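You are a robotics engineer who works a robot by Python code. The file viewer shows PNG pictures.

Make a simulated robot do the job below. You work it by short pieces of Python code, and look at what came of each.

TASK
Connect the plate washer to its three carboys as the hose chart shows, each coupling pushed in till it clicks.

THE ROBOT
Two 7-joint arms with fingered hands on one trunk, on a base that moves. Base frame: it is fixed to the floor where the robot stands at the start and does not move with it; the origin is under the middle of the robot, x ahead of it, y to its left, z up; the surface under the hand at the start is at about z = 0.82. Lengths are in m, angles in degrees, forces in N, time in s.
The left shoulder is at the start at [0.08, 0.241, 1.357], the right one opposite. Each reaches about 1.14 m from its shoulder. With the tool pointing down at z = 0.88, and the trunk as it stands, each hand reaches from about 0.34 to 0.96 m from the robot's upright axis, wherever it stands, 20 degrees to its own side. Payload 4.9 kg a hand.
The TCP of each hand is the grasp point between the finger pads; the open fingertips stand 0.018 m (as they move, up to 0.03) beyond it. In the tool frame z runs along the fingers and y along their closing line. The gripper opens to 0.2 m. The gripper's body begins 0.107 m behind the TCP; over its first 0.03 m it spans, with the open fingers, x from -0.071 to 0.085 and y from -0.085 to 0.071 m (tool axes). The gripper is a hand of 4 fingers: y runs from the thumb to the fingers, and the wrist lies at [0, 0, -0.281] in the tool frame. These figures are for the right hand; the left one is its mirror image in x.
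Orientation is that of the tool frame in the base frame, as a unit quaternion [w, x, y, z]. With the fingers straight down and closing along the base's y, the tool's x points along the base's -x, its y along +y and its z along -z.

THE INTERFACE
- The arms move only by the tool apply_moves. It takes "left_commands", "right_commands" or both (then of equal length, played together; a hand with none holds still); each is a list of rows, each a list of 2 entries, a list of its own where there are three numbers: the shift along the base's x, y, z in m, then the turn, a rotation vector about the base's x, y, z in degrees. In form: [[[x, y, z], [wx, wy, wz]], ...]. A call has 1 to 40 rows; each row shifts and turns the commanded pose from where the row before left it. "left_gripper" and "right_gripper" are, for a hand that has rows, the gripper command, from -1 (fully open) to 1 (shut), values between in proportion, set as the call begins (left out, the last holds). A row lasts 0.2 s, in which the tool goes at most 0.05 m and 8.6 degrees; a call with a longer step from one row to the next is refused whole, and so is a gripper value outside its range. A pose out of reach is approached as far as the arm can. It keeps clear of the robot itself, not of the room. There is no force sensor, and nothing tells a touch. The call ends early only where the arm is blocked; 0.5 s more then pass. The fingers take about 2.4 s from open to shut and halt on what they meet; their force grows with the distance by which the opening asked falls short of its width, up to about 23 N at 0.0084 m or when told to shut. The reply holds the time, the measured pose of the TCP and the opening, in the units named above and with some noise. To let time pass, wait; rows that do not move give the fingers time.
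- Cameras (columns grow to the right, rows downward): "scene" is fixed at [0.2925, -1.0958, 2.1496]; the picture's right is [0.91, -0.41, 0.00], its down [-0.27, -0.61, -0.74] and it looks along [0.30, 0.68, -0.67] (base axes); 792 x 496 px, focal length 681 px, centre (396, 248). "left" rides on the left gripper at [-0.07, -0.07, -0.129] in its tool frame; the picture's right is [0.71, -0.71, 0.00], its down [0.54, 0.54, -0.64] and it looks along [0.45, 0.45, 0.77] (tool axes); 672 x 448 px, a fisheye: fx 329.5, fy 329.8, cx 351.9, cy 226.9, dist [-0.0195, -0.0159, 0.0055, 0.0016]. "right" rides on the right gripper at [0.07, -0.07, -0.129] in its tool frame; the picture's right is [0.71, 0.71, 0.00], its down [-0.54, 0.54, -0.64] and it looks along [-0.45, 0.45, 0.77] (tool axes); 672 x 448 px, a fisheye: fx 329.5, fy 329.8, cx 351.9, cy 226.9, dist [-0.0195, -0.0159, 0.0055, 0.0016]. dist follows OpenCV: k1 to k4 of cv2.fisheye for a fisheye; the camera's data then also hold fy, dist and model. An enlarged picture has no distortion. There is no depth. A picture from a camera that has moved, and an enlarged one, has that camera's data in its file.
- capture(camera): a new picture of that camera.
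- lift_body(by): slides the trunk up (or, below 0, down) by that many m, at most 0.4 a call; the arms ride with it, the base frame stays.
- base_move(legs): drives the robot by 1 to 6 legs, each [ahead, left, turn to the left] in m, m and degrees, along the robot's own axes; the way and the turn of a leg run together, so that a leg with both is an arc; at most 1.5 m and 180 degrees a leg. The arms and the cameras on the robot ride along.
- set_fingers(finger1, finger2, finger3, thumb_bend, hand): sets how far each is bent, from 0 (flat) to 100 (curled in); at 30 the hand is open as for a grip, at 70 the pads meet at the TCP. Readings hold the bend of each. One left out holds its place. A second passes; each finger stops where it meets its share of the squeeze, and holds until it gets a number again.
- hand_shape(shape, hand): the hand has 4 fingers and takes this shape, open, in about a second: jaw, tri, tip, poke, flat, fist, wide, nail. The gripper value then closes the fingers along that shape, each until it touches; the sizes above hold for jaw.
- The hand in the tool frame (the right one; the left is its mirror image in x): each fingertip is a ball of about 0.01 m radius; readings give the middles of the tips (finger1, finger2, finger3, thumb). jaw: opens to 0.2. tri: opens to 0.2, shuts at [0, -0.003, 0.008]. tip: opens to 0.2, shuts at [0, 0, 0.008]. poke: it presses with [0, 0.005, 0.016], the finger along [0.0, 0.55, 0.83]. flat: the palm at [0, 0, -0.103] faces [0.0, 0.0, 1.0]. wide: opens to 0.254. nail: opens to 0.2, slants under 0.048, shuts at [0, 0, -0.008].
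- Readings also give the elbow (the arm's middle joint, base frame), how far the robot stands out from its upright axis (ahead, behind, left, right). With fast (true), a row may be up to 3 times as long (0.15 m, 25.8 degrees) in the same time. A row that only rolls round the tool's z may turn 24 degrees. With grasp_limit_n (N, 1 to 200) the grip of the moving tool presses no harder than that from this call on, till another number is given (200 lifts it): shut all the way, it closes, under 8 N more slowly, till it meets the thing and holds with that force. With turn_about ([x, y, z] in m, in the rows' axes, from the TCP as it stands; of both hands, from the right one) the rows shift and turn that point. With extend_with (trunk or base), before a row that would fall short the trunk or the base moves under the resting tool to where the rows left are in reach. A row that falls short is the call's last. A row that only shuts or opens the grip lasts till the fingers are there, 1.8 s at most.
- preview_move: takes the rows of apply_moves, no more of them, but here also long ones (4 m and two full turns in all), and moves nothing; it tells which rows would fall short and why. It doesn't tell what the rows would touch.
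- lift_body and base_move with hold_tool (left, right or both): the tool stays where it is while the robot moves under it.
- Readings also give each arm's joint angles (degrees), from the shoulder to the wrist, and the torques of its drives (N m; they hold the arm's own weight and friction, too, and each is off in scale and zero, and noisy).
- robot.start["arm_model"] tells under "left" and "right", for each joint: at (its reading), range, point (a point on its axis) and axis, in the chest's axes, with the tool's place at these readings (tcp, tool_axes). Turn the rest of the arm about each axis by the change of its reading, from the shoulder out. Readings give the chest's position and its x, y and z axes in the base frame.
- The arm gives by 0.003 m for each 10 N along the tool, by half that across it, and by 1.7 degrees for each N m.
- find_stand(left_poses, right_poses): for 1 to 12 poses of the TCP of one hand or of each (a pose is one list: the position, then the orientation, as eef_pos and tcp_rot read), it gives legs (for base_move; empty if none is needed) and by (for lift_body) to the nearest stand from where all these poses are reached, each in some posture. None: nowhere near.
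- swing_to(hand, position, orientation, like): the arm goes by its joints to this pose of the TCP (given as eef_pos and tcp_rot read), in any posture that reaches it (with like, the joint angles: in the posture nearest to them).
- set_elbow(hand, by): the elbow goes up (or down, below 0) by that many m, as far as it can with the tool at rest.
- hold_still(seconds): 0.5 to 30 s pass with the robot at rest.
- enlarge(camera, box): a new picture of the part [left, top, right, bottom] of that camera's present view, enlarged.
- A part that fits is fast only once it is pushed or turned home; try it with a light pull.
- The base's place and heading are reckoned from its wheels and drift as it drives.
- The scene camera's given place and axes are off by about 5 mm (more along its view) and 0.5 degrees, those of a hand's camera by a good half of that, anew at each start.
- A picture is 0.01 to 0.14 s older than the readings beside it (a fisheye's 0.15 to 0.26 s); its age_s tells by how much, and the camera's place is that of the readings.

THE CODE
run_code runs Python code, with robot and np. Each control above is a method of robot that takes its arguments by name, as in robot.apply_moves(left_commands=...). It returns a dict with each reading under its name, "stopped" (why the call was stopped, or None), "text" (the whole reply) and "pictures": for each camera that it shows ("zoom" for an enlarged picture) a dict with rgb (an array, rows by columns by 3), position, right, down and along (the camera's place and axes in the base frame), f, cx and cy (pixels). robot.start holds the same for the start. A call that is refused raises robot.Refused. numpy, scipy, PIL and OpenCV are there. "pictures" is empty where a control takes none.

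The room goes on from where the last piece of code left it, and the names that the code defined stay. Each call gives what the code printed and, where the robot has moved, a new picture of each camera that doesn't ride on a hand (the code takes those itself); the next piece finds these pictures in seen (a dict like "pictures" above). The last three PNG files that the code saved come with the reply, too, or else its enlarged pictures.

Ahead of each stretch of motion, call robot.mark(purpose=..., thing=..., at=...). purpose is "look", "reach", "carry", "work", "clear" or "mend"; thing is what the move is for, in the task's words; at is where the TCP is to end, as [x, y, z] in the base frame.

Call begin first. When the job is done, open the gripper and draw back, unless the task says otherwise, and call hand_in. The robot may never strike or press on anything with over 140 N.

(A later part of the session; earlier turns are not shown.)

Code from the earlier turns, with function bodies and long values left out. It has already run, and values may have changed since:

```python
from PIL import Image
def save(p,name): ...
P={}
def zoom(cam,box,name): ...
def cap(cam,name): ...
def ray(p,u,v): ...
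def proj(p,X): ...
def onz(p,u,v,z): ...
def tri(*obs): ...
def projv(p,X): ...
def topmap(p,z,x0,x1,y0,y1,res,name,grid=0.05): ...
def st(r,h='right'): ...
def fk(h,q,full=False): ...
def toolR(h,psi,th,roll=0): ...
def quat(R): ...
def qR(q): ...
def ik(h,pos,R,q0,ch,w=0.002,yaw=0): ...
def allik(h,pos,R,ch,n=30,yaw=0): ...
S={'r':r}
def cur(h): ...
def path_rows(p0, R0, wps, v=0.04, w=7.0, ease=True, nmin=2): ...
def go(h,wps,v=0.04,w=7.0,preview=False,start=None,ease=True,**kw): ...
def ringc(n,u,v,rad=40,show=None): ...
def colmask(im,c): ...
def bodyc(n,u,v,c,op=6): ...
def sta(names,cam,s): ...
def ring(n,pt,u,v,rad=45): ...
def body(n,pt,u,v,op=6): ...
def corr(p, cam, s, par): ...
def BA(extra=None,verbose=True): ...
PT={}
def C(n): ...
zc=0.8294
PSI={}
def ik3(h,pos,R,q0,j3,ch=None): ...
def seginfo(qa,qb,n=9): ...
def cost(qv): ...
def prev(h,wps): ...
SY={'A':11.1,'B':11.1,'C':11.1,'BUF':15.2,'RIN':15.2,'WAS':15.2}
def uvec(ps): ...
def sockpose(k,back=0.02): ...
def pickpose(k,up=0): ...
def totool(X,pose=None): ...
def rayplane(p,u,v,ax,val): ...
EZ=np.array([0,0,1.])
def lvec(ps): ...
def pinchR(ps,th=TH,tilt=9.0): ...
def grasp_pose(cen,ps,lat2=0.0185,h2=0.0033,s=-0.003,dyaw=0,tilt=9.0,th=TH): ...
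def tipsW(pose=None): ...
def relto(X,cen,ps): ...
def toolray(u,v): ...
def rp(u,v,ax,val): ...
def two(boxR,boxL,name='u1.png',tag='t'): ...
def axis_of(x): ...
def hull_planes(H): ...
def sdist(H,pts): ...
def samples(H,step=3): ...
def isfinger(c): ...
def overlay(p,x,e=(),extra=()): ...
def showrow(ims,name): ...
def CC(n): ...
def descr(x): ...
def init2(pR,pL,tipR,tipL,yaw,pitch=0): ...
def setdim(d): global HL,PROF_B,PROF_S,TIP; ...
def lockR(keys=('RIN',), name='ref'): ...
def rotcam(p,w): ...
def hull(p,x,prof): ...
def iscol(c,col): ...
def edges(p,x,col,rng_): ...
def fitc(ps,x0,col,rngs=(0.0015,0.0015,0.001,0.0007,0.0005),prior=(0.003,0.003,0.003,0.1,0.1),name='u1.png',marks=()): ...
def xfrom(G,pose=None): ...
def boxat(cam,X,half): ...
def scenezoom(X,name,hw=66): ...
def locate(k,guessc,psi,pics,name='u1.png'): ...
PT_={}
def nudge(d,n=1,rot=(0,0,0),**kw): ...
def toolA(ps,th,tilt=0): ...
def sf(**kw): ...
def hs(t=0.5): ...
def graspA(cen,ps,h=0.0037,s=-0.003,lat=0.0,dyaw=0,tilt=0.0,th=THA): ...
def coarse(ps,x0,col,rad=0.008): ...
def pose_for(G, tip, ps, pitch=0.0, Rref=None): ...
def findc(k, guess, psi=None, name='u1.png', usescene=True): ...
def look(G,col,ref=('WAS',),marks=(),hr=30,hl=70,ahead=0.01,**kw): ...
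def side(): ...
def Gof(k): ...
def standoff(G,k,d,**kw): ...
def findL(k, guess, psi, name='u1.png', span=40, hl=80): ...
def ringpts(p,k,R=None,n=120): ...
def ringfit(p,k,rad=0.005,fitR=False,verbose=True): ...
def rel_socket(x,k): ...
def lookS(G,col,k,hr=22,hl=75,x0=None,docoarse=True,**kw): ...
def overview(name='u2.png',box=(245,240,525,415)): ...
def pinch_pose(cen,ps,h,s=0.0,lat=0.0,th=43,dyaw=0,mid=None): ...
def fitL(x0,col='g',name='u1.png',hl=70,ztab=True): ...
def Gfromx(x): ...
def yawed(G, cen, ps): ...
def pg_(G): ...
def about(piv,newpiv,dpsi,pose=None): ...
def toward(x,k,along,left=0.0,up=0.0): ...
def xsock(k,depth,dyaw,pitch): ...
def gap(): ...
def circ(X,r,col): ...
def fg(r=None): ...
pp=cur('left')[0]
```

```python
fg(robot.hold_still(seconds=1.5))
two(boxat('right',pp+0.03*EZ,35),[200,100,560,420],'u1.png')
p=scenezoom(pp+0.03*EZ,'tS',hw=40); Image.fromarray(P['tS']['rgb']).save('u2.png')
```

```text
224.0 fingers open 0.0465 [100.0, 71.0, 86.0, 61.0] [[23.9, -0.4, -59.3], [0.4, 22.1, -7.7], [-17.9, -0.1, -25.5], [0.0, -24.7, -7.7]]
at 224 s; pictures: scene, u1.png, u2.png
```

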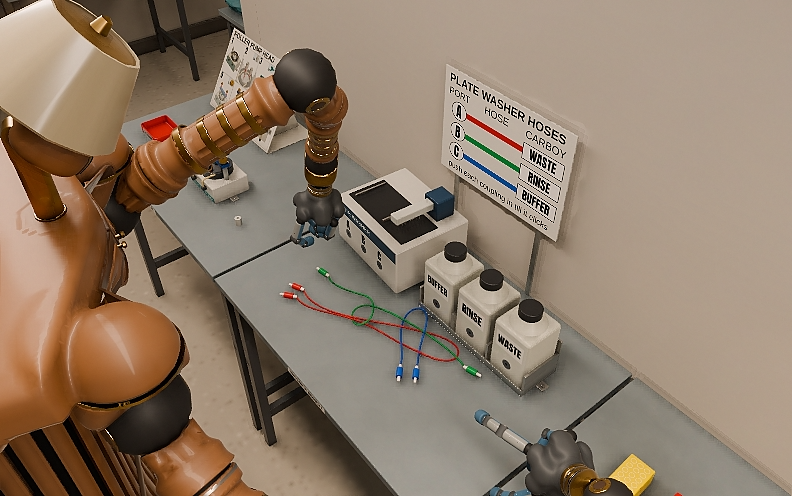

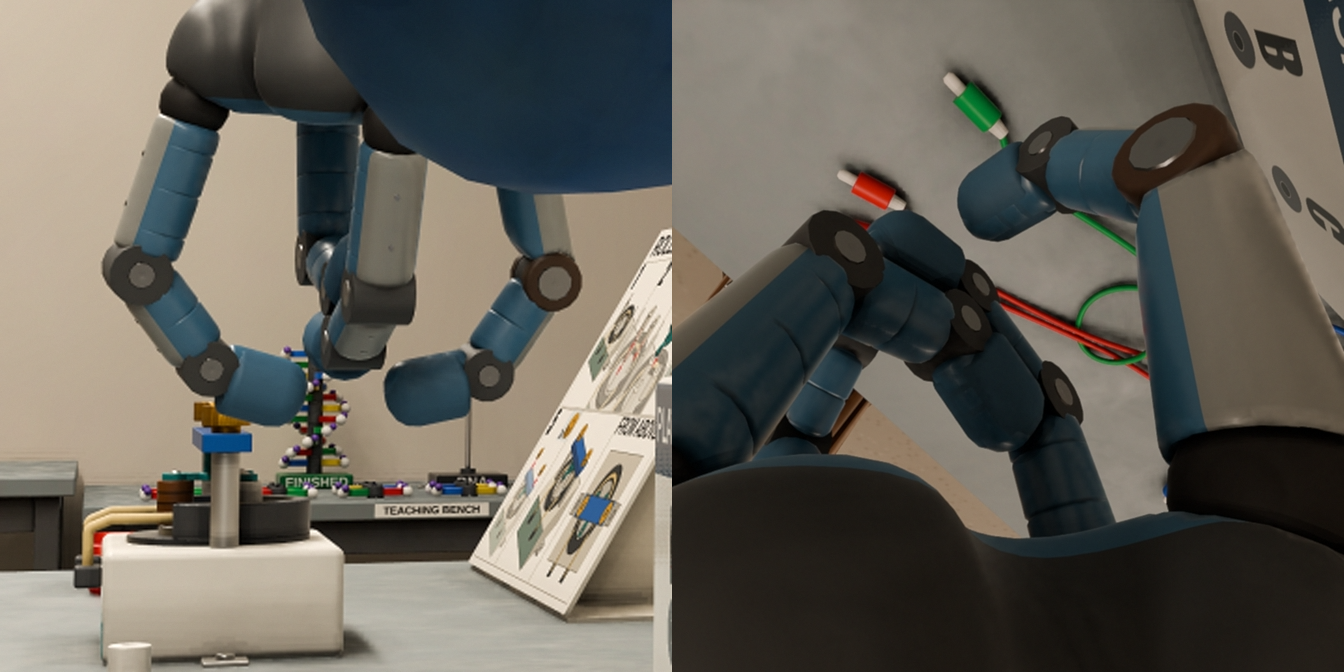

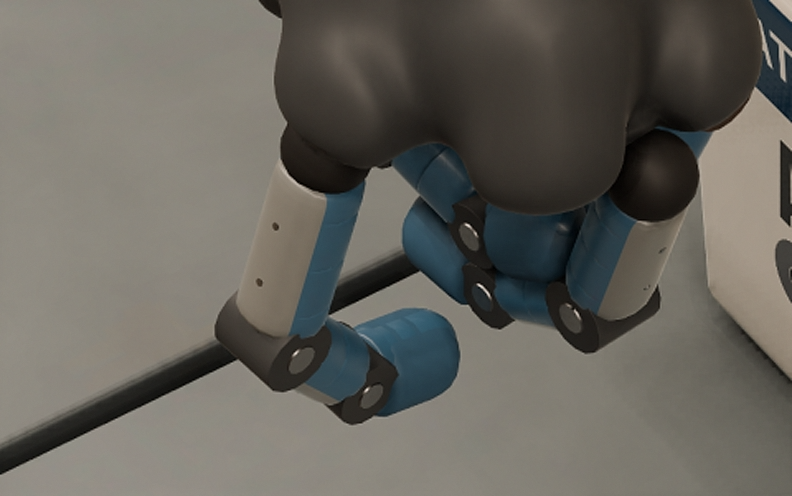

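```python
def nail_pose(cen,ps,h,s=-0.006,lat=0.0,th=35,dyaw=0):
    R=toolR('left',ps+dyaw,th); m=np.array([0.0,-0.0005,-0.0077])
    return np.array([cen[0],cen[1],zc])+s*uvec(ps)+lat*lvec(ps)+h*EZ-R@m,R
c=PT_['g1'].copy(); psg=PSI['g1']
pg,Rg=nail_pose(c,psg,0.008)
go('left',[(pg+0.03*EZ,Rg),(pg,Rg)],v=0.03,preview=True)
robot.mark(purpose='reach',thing='green hose coupling',at=pg.tolist())
r=go('left',[(pg+0.03*EZ,Rg),(pg,Rg)],v=0.025,grasp_limit_n=5); st(r,'left')
print(relto(tipsW(),c,psg))
S['w']=lockR(('WAS',))
two(boxat('right',c+0.01*EZ,24),boxat('left',c,80),'u2.png')
```

```text
7 every row is in reach
left fingertips at the last pose, as now bent (base frame): [[0.665, 0.188, 0.865], [0.623, 0.223, 0.837], [0.642, 0.237, 0.862], [0.666, 0.243, 0.837]]
t 226.0 stop None pos [0.6431, 0.2362, 0.8302] q [-0.162, 0.8, -0.517, -0.256] open 0.047 bend [100.0, 71.0, 86.0, 61.0]
 tips [[0.0246, -0.0009, -0.0598], [0.0004, 0.0221, -0.0077], [-0.0166, -0.0002, -0.0243], [0.0, -0.0247, -0.0077]] J [-38.1, 85.8, 126.2, 102.0, 61.5, 37.4, -15.2]
[[-56.5  -0.7  35.8]
 [ -6.6  22.5   7.4]
 [ -2.3   0.   30.6]
 [ -6.3 -24.3   7.4]]
WAS [  343.6   356.5 10696. ] [350.8 362.7]
at 226 s; pictures: scene, u2.png
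```

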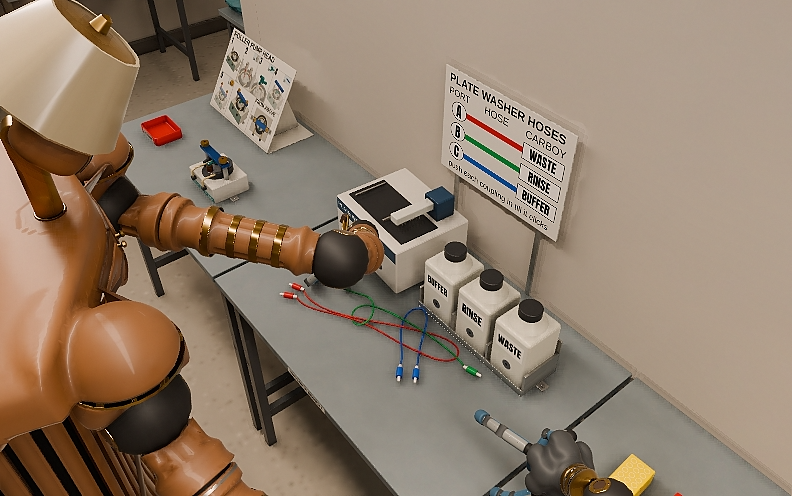

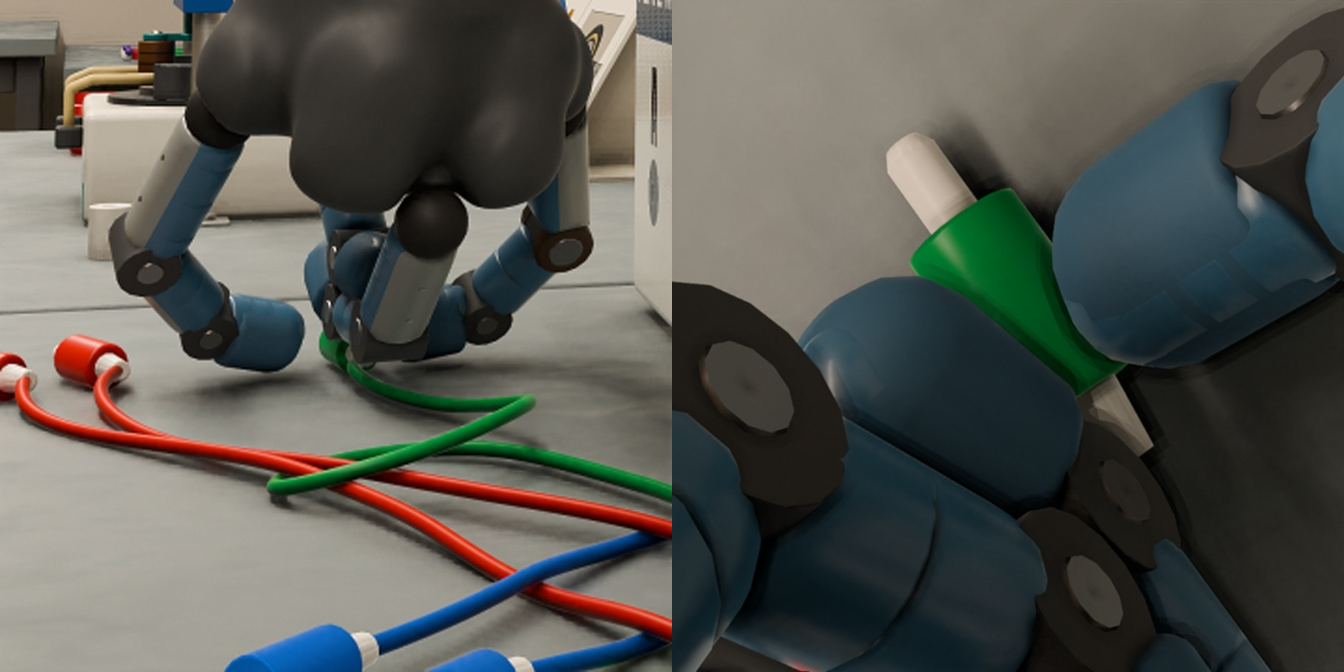

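```python
nudge(-0.0022*EZ+0.0008*lvec(psg),2); print(relto(tipsW(),c,psg)[[1,3]])
fg(robot.set_fingers(finger2=85,thumb_bend=85,hand='left'))
print(relto(tipsW(),c,psg)[[1,3]])
two(boxat('right',c+0.01*EZ,24),boxat('left',c,80),'u2.png')
```

```text
[[ -6.4  24.6   6.5]
 [ -6.  -22.2   6.4]]
227.9 fingers open 0.0467 [100.0, 72.0, 86.0, 64.0] [[24.6, -0.9, -59.8], [-0.1, 17.9, -7.7], [-16.6, -0.2, -24.3], [0.2, -17.5, -6.0]]
[[ -6.1  20.3   6.9]
 [ -5.3 -15.1   5.1]]
at 228 s; pictures: scene, u2.png
```

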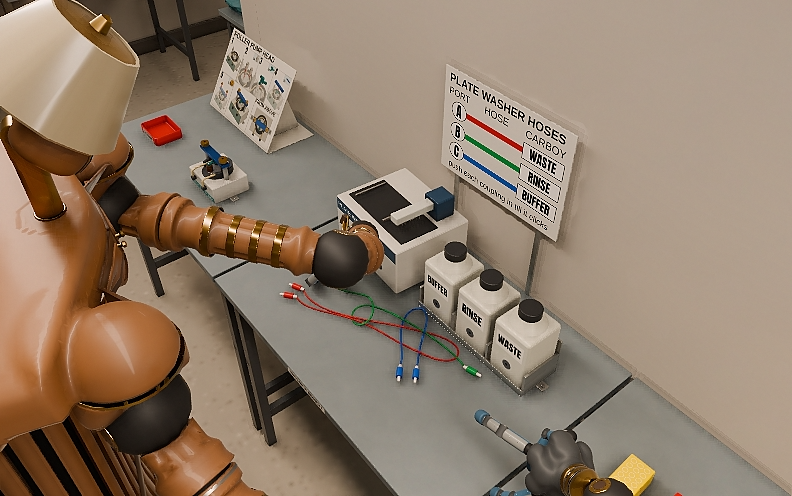

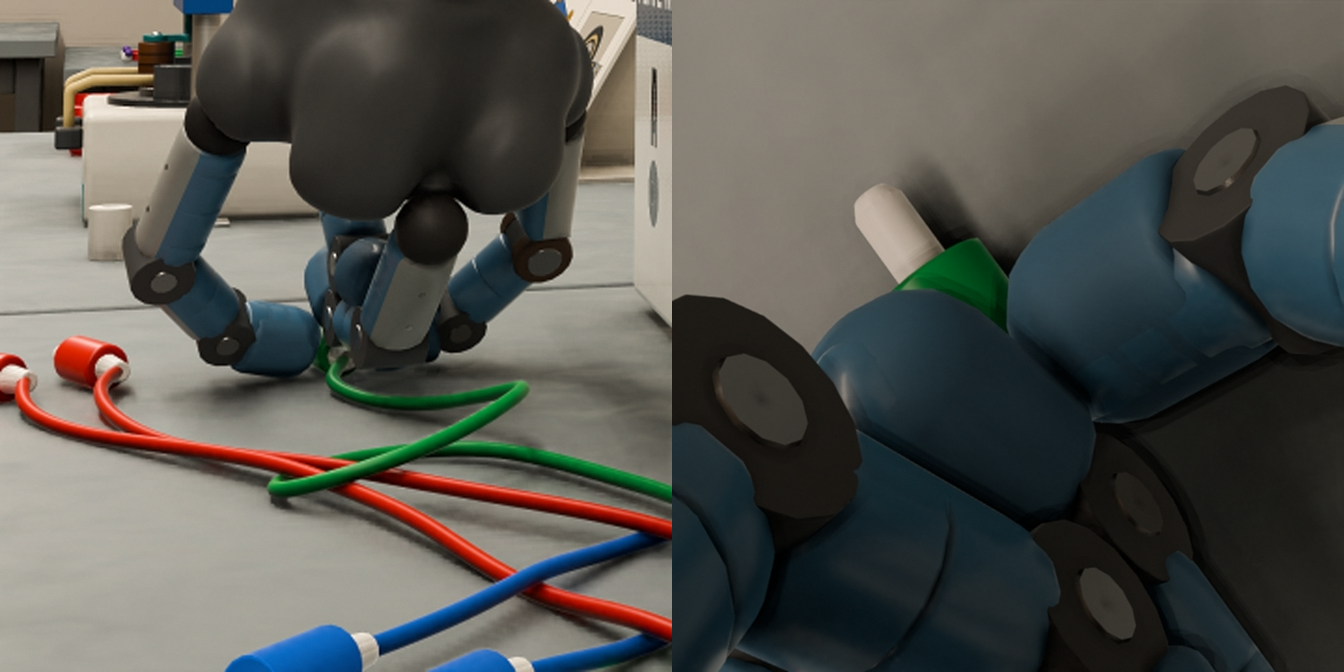

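```python
fg(robot.hold_still(seconds=0.8))
S['w']=lockR(('WAS',))
x=findL('g1',(c+0.003*lvec(psg))[:2],psg,span=16,hl=60)
print(relto(tipsW(),PT_['g1'],PSI['g1']))
a=robot.enlarge(camera='right',box=boxat('right',c+0.01*EZ,24))['pictures']['zoom']['rgb'][::-1,::-1]
Image.fromarray(np.clip(255*(a[260:420,190:500]/255.)**0.6,0,255).astype(np.uint8)).resize((1240,640),Image.LANCZOS).save('u2.png')
```

```text
229.0 fingers open 0.0431 [100.0, 71.0, 86.0, 65.0] [[24.6, -0.9, -59.8], [0.0, 19.1, -5.8], [-16.6, -0.2, -24.3], [0.4, -9.6, -8.4]]
WAS [  344.3   356.9 10681. ] [350.9 363.5]
edge pts [[52, 91]] med 0.02 scale [0.998] off [0. 0.]
g1 [0.6376 0.2361 0.8294] 113.29964504662996
[[-57.8  -6.8  34.8]
 [ -7.1  14.5   4.8]
 [ -3.7  -4.9  29.3]
 [ -8.3 -14.2   6.5]]
at 229 s; pictures: scene, u1.png, u2.png
```

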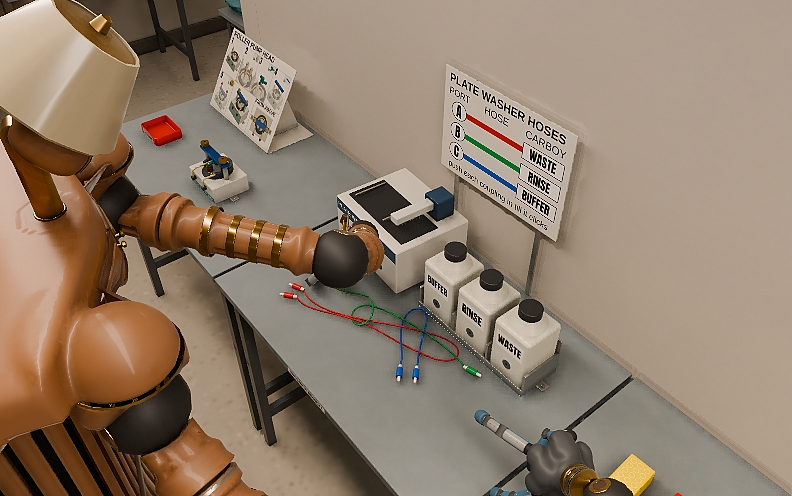

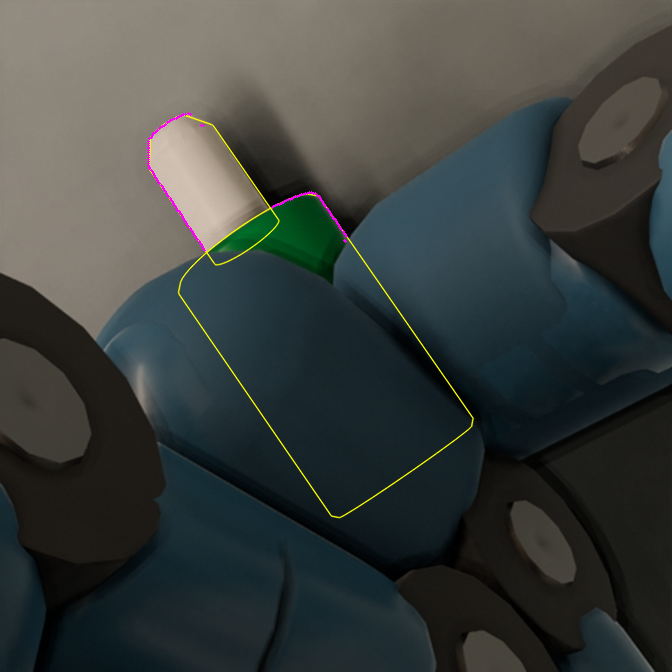

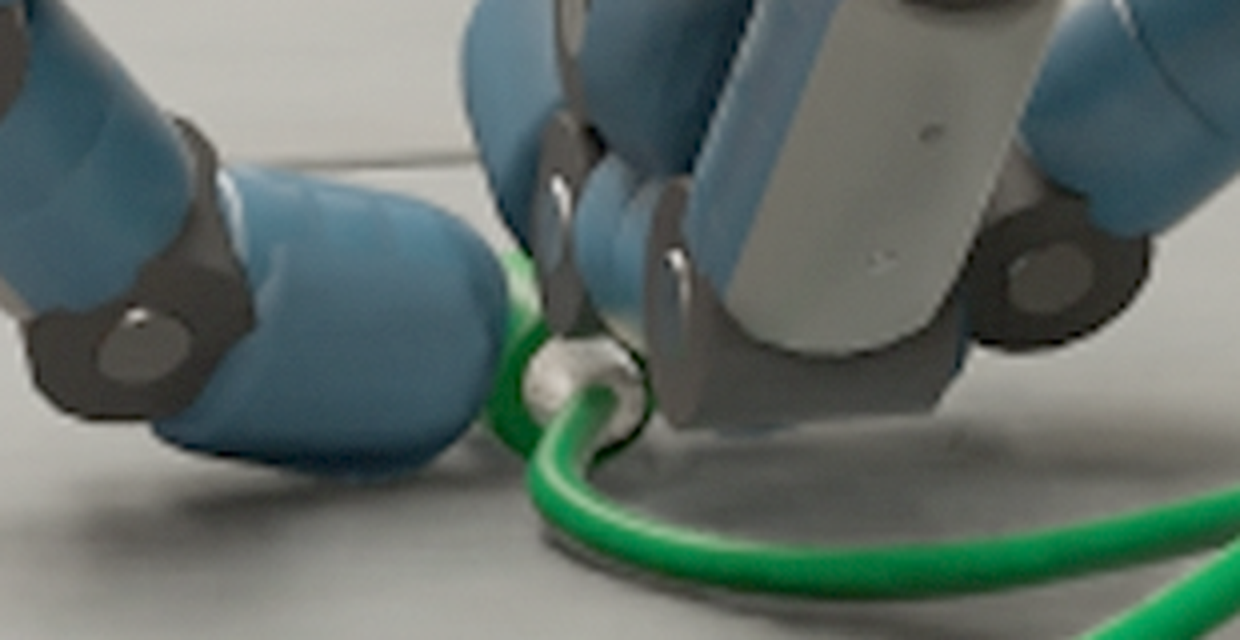

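```python
G=Gof('g1'); pg_(G)
robot.mark(purpose='carry',thing='green hose coupling',at=(cur('left')[0]+0.010*EZ).tolist())
fg(nudge(0.010*EZ,3))
S['w']=lockR(('WAS',))
x0=xfrom(G)
x=fitL(x0,ztab=False,hl=60); print(relto(tipsW(),x[:3],np.degrees(x[3]))); pg_(Gfromx(x))
def sidecrop(X,name='u2.png',w=150,hh=80,K=4,gam=0.7):
    p=robot.enlarge(camera='right',box=boxat('right',X,24))['pictures']['zoom']; a=p['rgb'][::-1,::-1]
    Image.fromarray(np.clip(255*(a[336-hh:336+hh,336-w:336+w]/255.)**gam,0,255).astype(np.uint8)).resize((2*w*K,2*hh*K),Image.LANCZOS).save(name)
sidecrop(x0[:3])
```

```text
G centre [-2.9  4.4  1.9] axis [-0.819 -0.021  0.574]
230.0 fingers open 0.0431 [100.0, 71.0, 86.0, 66.0] [[24.6, -0.9, -59.8], [0.0, 19.1, -5.8], [-16.6, -0.2, -24.3], [0.4, -9.6, -8.4]]
WAS [  343.8   356.1 10706. ] [350.3 362.6]
edge pts [[52, 89]] med 0.02 scale [0.998] off [-0. -0.]
edge pts [[53, 87]] med 0.01 scale [0.999] off [-0. -0.]
edge pts [[52, 88]] med 0.02 scale [0.999] off [-0. -0.]
[0.6358 0.2366 0.8369] [113.6766   0.1905]
[[-58.5  -7.4  36.8]
 [ -7.6  13.5   6.8]
 [ -4.4  -5.9  31.4]
 [ -9.  -15.2   8.5]]
G centre [-2.2  5.4  4. ] axis [-0.821 -0.015  0.571]
at 230 s; pictures: scene, u1.png, u2.png
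```

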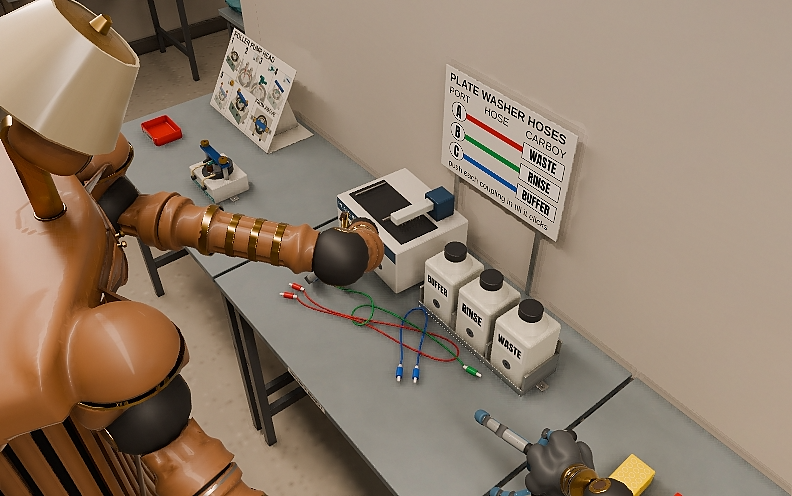

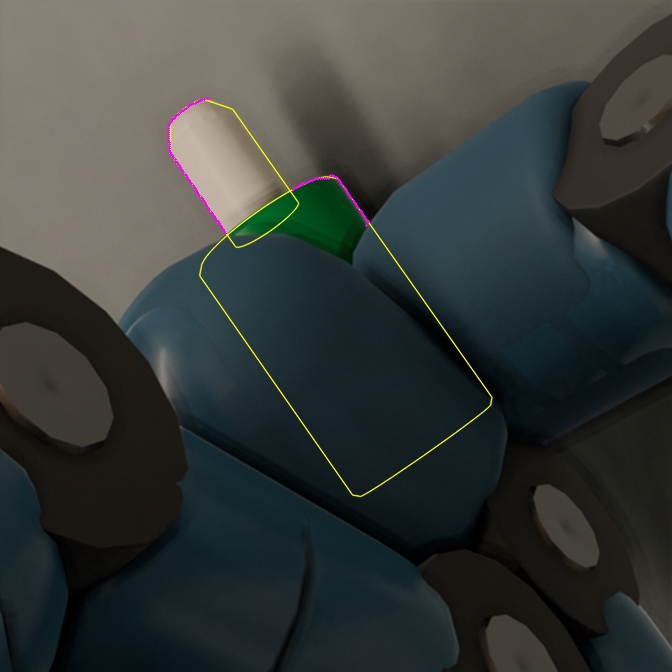

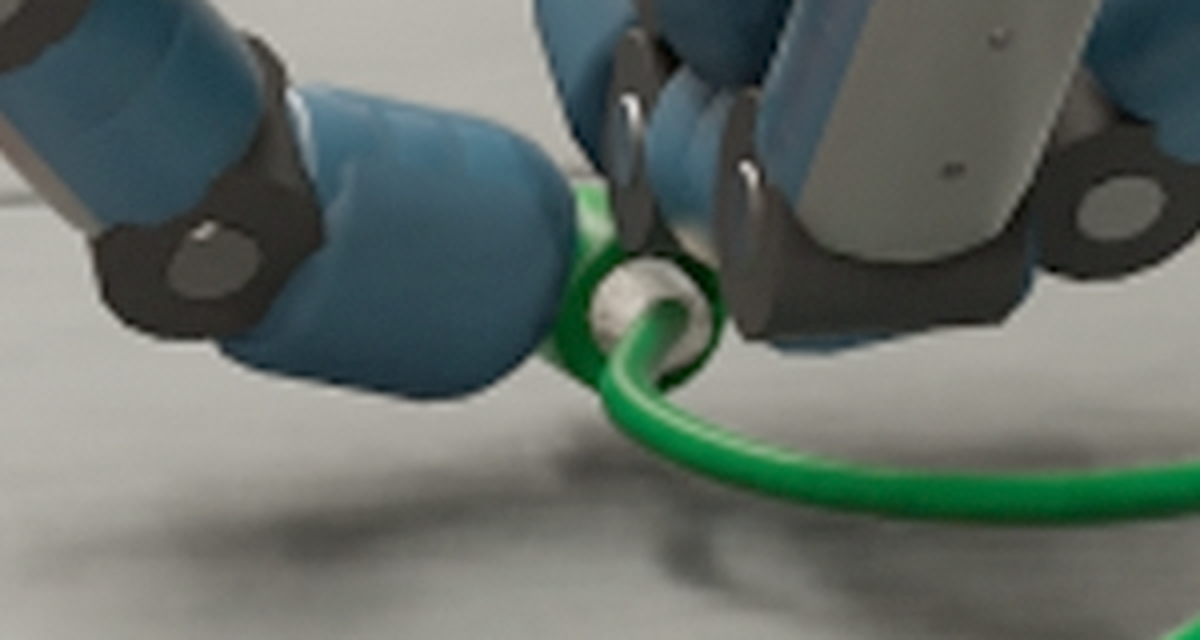

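```python
G=Gof0=G
w1=yawed(G,[0.660,0.232,0.838],62); w2=yawed(G,[0.690,0.226,0.838],13)
go('left',[w1,w2],v=0.012,w=6,preview=True)
robot.mark(purpose='carry',thing='green hose coupling',at=w2[0].tolist())
r=go('left',[w1,w2],v=0.012,w=6); fg(); print(S['r']['left_joint angles'])
x,G=look(G,'g',hr=24,hl=60); pg_(G)
```

```text
19 every row is in reach
left fingertips at the last pose, as now bent (base frame): [[0.634, 0.209, 0.873], [0.679, 0.24, 0.843], [0.688, 0.222, 0.867], [0.685, 0.211, 0.845]]
234.9 fingers open 0.0431 [100.0, 71.0, 86.0, 66.0] [[24.6, -0.9, -59.8], [0.0, 19.1, -5.8], [-16.6, -0.2, -24.3], [0.4, -9.6, -8.4]]
[-32.2, 83.9, 130.6, 124.6, -20.1, -66.4, -16.0]
WAS [  344.4   356.4 10692. ] [350.9 362.8]
coarse shift [ 1.6  0.4 -2. ] [0.002, 0.002]
edge pts [[38, 10], [61, 137]] med 0.02 scale [1. 1.] off [ 0.1 -0.  -0.1 -0.1]
centre [0.6907 0.2273 0.8345] yaw 16.2 pitch -2.2 | tool: centre [-2.8  4.4  5.2] axis [-0.798  0.031  0.602]
tips [[-59.7, -3.7, 37.7], [-5.6, -4.6, 32.0]] t 234.9
G centre [-2.8  4.4  5.2] axis [-0.798  0.031  0.602]
at 235 s; pictures: scene, u1.png
```

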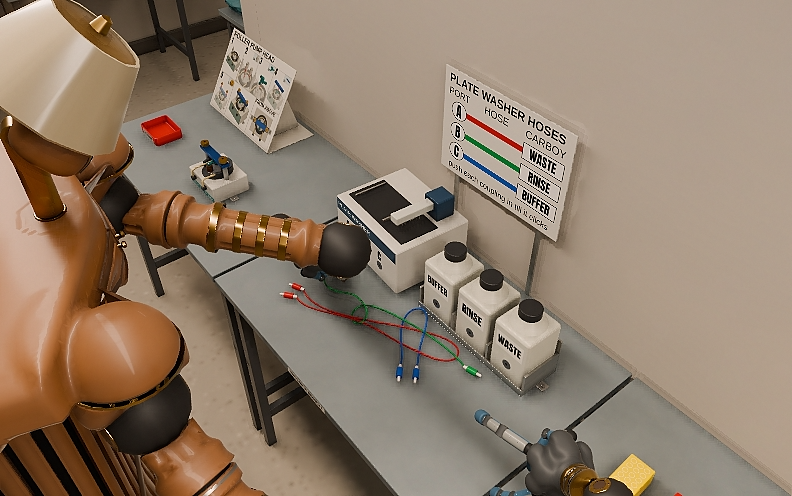

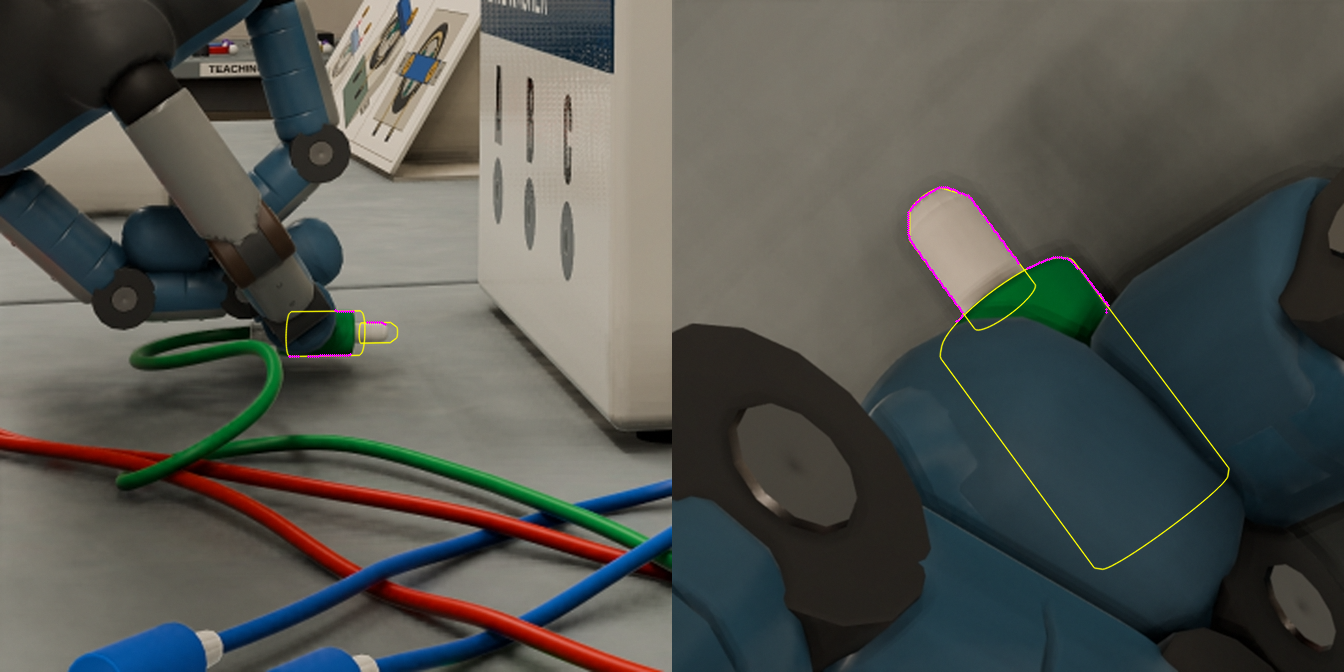

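```python
Lbox=boxat('left',x[:3]+0.01*axis_of(x),50)
def lz(): return robot.enlarge(camera='left',box=Lbox)['pictures']['zoom']['rgb']
i0=lz()
fg(nudge(-0.002*EZ,1,grasp_limit_n=11))
fg(robot.hold_still(seconds=1.0))
i1=lz(); Image.fromarray(np.hstack([i0,i1])).save('u1.png')
sidecrop(x[:3])
```

```text
235.6 fingers open 0.0433 [100.0, 71.0, 86.0, 66.0] [[24.6, -0.9, -59.8], [0.0, 19.1, -5.8], [-17.6, -0.6, -24.4], [0.4, -9.6, -8.4]]
236.6 fingers open 0.0439 [100.0, 71.0, 86.0, 65.0] [[24.6, -0.9, -59.8], [0.6, 19.6, -5.0], [-17.6, -0.6, -24.4], [0.5, -8.7, -7.3]]
at 237 s; pictures: scene, u1.png, u2.png
```

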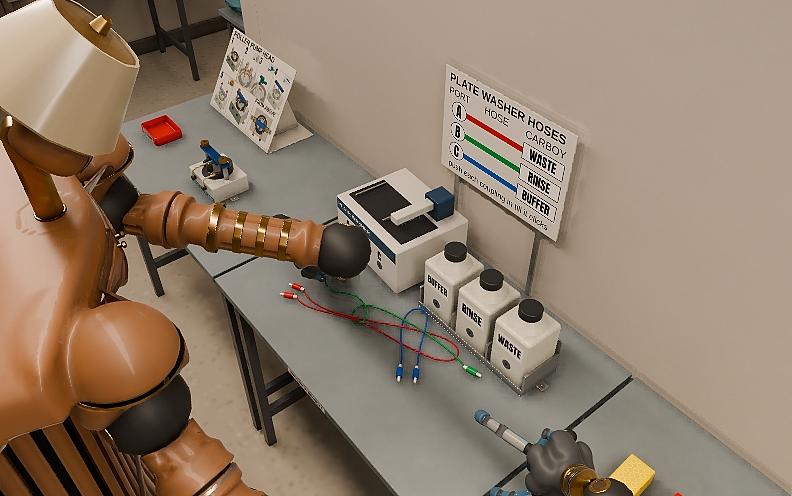

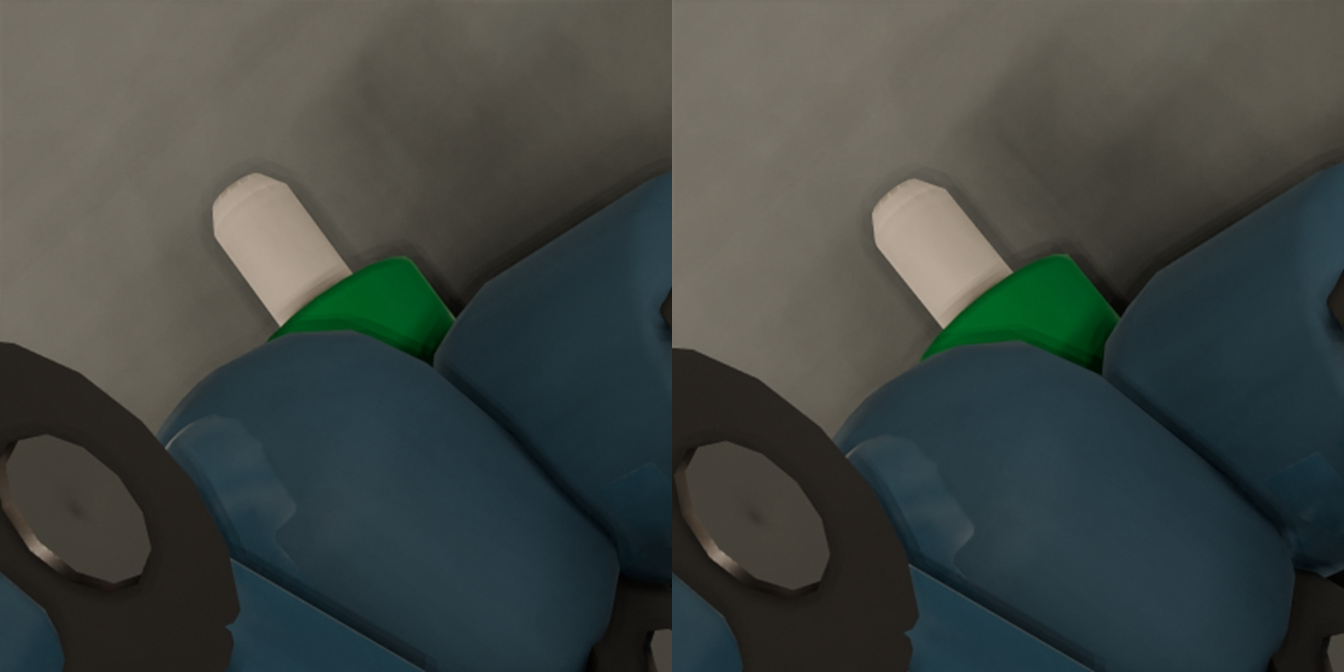

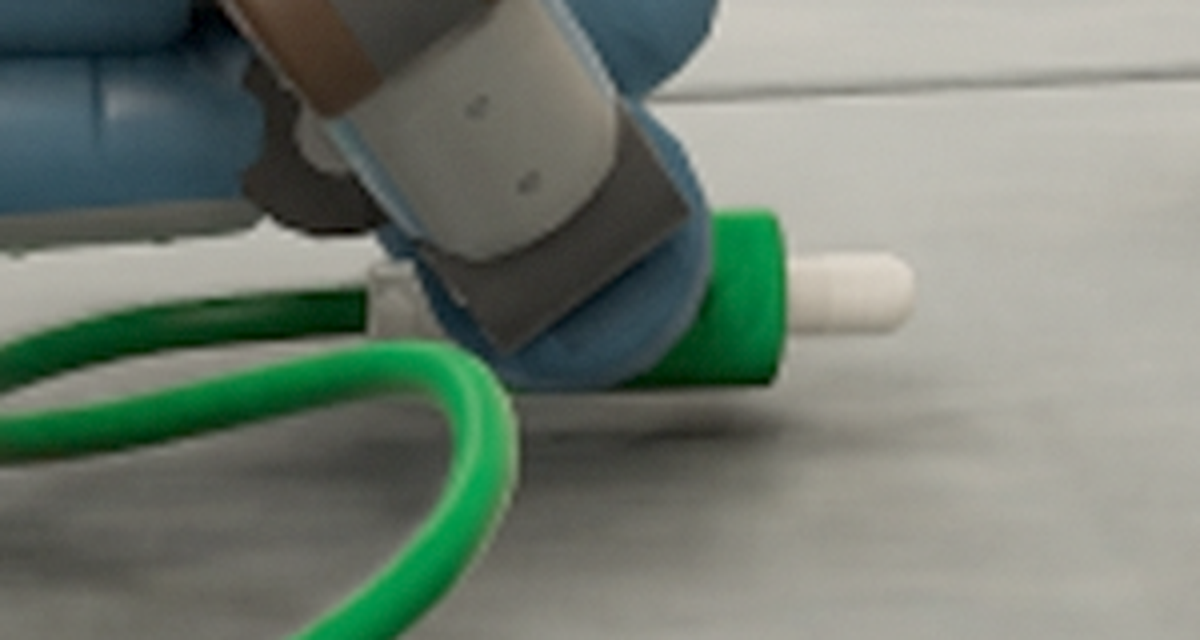

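```python
i0=i1
fg(nudge([0,0,0],1,grasp_limit_n=16))
fg(robot.hold_still(seconds=1.0))
i1=lz(); Image.fromarray(np.hstack([i0,i1])).save('u1.png')
sidecrop(x[:3])
```

```text
236.8 fingers open 0.0441 [100.0, 71.0, 86.0, 67.0] [[24.6, -0.9, -59.8], [0.6, 19.6, -5.0], [-17.6, -0.6, -24.4], [0.1, -10.0, -6.2]]
237.8 fingers open 0.0451 [100.0, 71.0, 86.0, 66.0] [[24.6, -0.9, -59.8], [0.6, 19.6, -5.0], [-17.6, -0.6, -24.4], [0.1, -8.6, -5.6]]
at 238 s; pictures: scene, u1.png, u2.png
```

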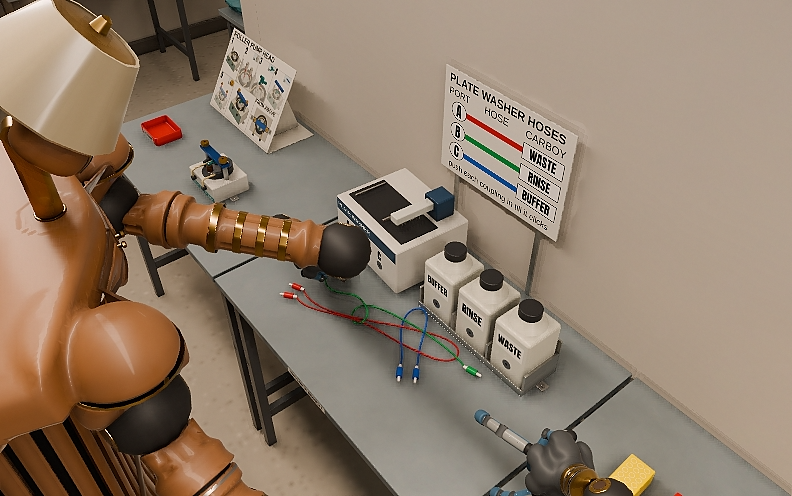

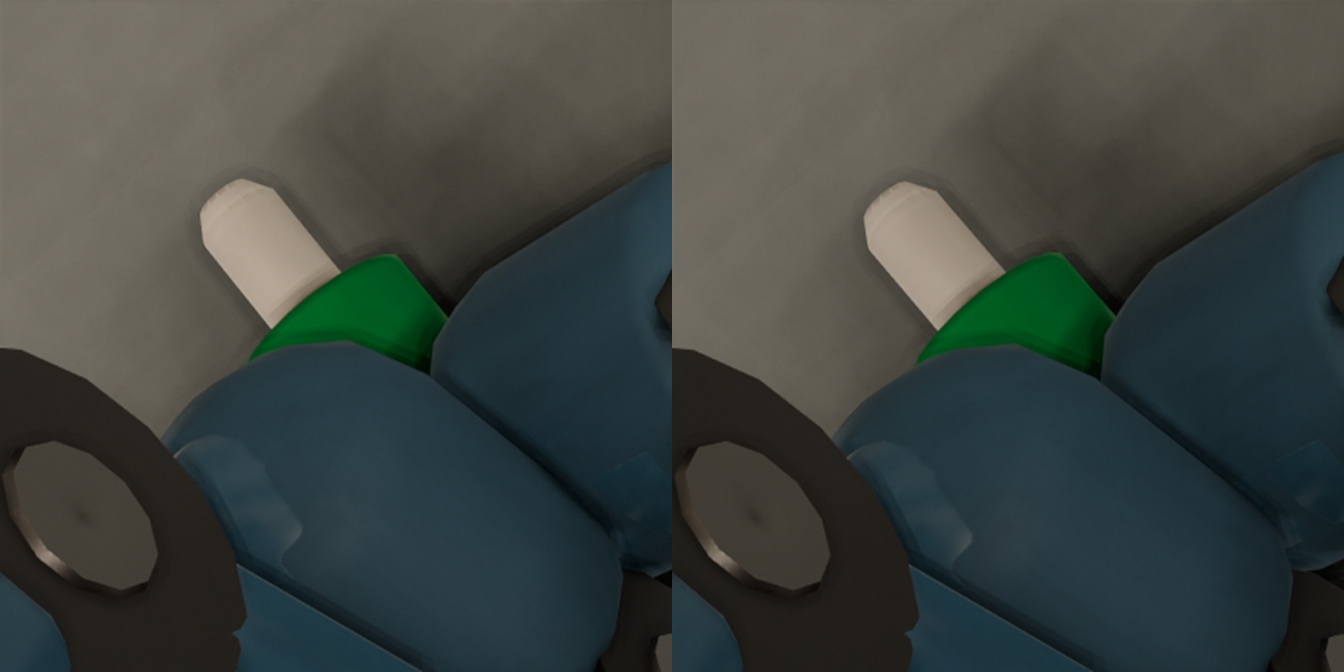

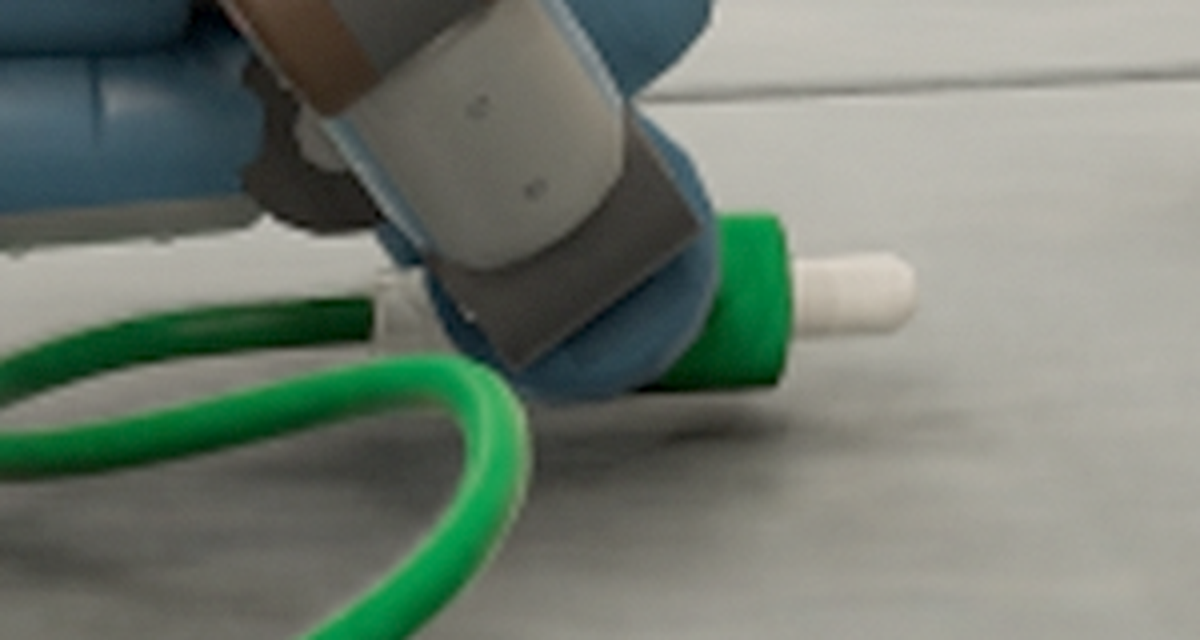

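```python
x,G=look(G,'g',hr=24,hl=60,prior=(0.003,0.003,0.003,0.1,0.1)); pg_(G)
G=(G[0]-0.0015*G[1],G[1])
pS,RS=pose_for(G,PT['B']-0.012*uvec(SY['B']),SY['B'],Rref=cur('left')[1])
p0=cur('left')[0]
robot.mark(purpose='carry',thing='green hose coupling to port B',at=pS.tolist())
r=go('left',[(p0+0.55*(pS-p0)*np.array([0.5,0.5,1.2]),RS),(pS,RS)],v=0.018,w=6); fg()
x,G=lookS(G,'g','B',hl=65); pg_(G)
```

```text
WAS [  344.1   356.6 10701. ] [350.7 362.7]
coarse shift [ 0.8  2.6 -0.6] [0.0014, 0.0014]
edge pts [[35, 19], [74, 134]] med 0.02 scale [1.004 0.999] off [ 1.3 -0.3 -0.8 -1.1]
centre [0.6896 0.2296 0.8314] yaw 20.2 pitch -1.0 | tool: centre [-1.7  6.9  5.5] axis [-0.805  0.102  0.585]
tips [[-59.4, -1.9, 38.4], [-4.8, -7.1, 33.6]] t 237.8
G centre [-1.7  6.9  5.5] axis [-0.805  0.102  0.585]
239.4 fingers open 0.0451 [100.0, 71.0, 86.0, 67.0] [[24.6, -0.9, -59.8], [0.6, 19.6, -5.0], [-17.6, -0.6, -24.4], [0.1, -8.6, -5.6]]
ring B shift mm [-1.3 -2.6] scale% 2.8 score 0.9
ring B shift mm [-5.2 -0.9] scale% 5.2 score 0.7
coarse shift [ 0.8 -4.2  0.5] [0.0005, 0.0005]
edge pts [[50, 17], [67, 124]] med 0.03 scale [1.002 0.991] off [-0.2  0.1  0.2  0.2]
centre [0.7264 0.2246 0.8774] yaw 9.8 pitch 0.9 | tool: centre [0.7 3.1 4.3] axis [-0.815  0.078  0.574]
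tips [[-57.2, 0.3, 37.7], [-2.4, -3.7, 34.0]] t 239.4
TIP vs B along -13.1 left -3.4 up 1.5 | dyaw -1.3 pitch 0.9
G centre [0.7 3.1 4.3] axis [-0.815  0.078  0.574]
at 239 s; pictures: scene, u1.png
```

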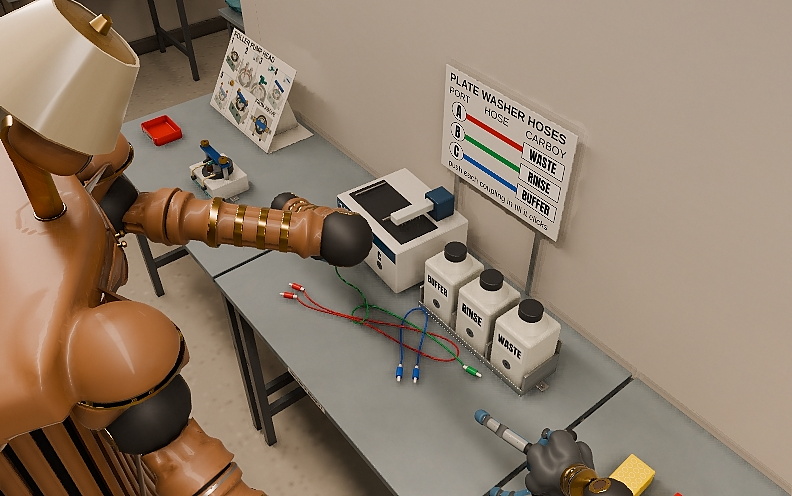

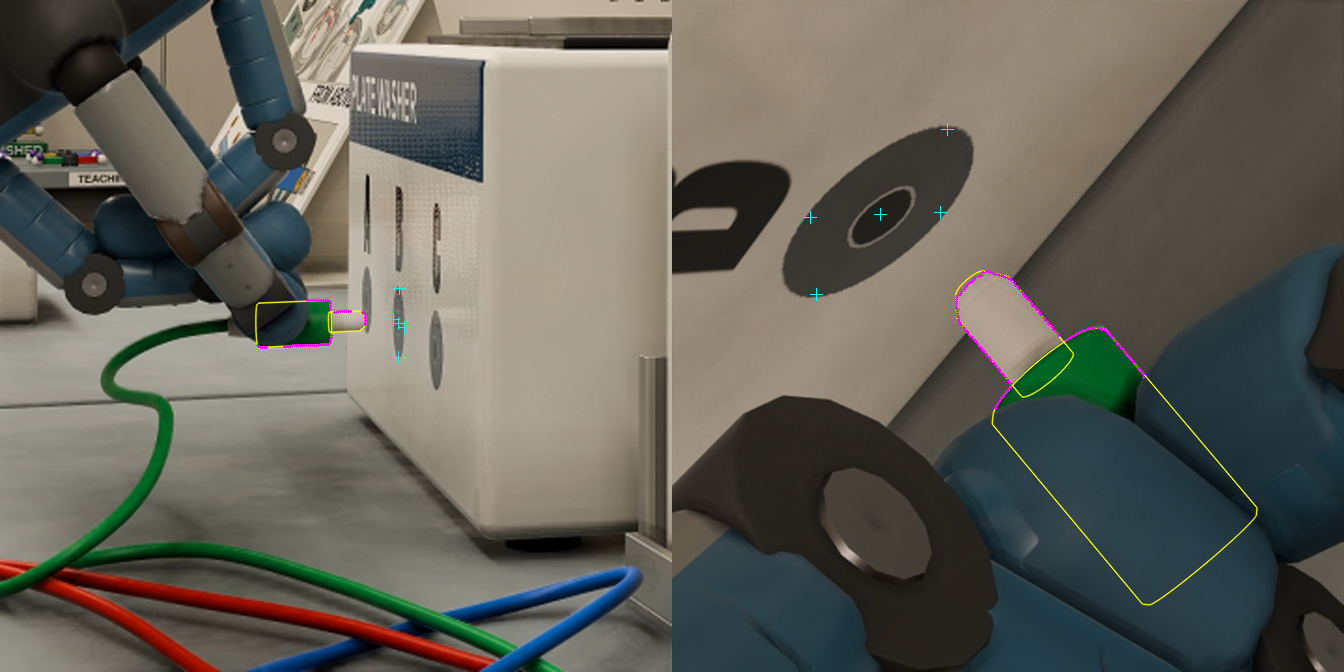

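```python
def place(G,k,d,left=0.0,up=0.0,dyaw=0.0,pitch=0.0):
    return pose_for(G,PT[k]+d*uvec(SY[k])+left*lvec(SY[k])+up*EZ,SY[k]+dyaw,pitch=pitch,Rref=cur('left')[1])
w=place(G,'B',-0.003)
r=go('left',[w],v=0.005,w=3); fg()
x,G=lookS(G,'g','B',hl=55); pg_(G)
```

```text
240.7 fingers open 0.0452 [100.0, 71.0, 86.0, 67.0] [[24.6, -0.9, -59.8], [0.6, 19.6, -5.0], [-17.6, -0.6, -24.4], [0.1, -8.6, -5.6]]
ring B shift mm [-1.3 -3. ] scale% 2.7 score 0.82
ring B shift mm [-3.4  0.1] scale% 4.0 score 0.65
coarse shift [2.9 0.2 2.9] [0.0007, 0.0007]
edge pts [[58, 18], [77, 160]] med 0.02 scale [1.    0.989] off [ 0.1  0.  -0.  -0.1]
centre [0.7375 0.2284 0.8773] yaw 10.3 pitch 3.3 | tool: centre [-1.7  3.1  3.2] axis [-0.848  0.071  0.525]
tips [[-57.9, 0.3, 36.4], [-3.1, -3.4, 31.7]] t 240.7
TIP vs B along -1.5 left -1.6 up 2.4 | dyaw -0.8 pitch 3.3
G centre [-1.7  3.1  3.2] axis [-0.848  0.071  0.525]
at 242 s; pictures: scene, u1.png
```

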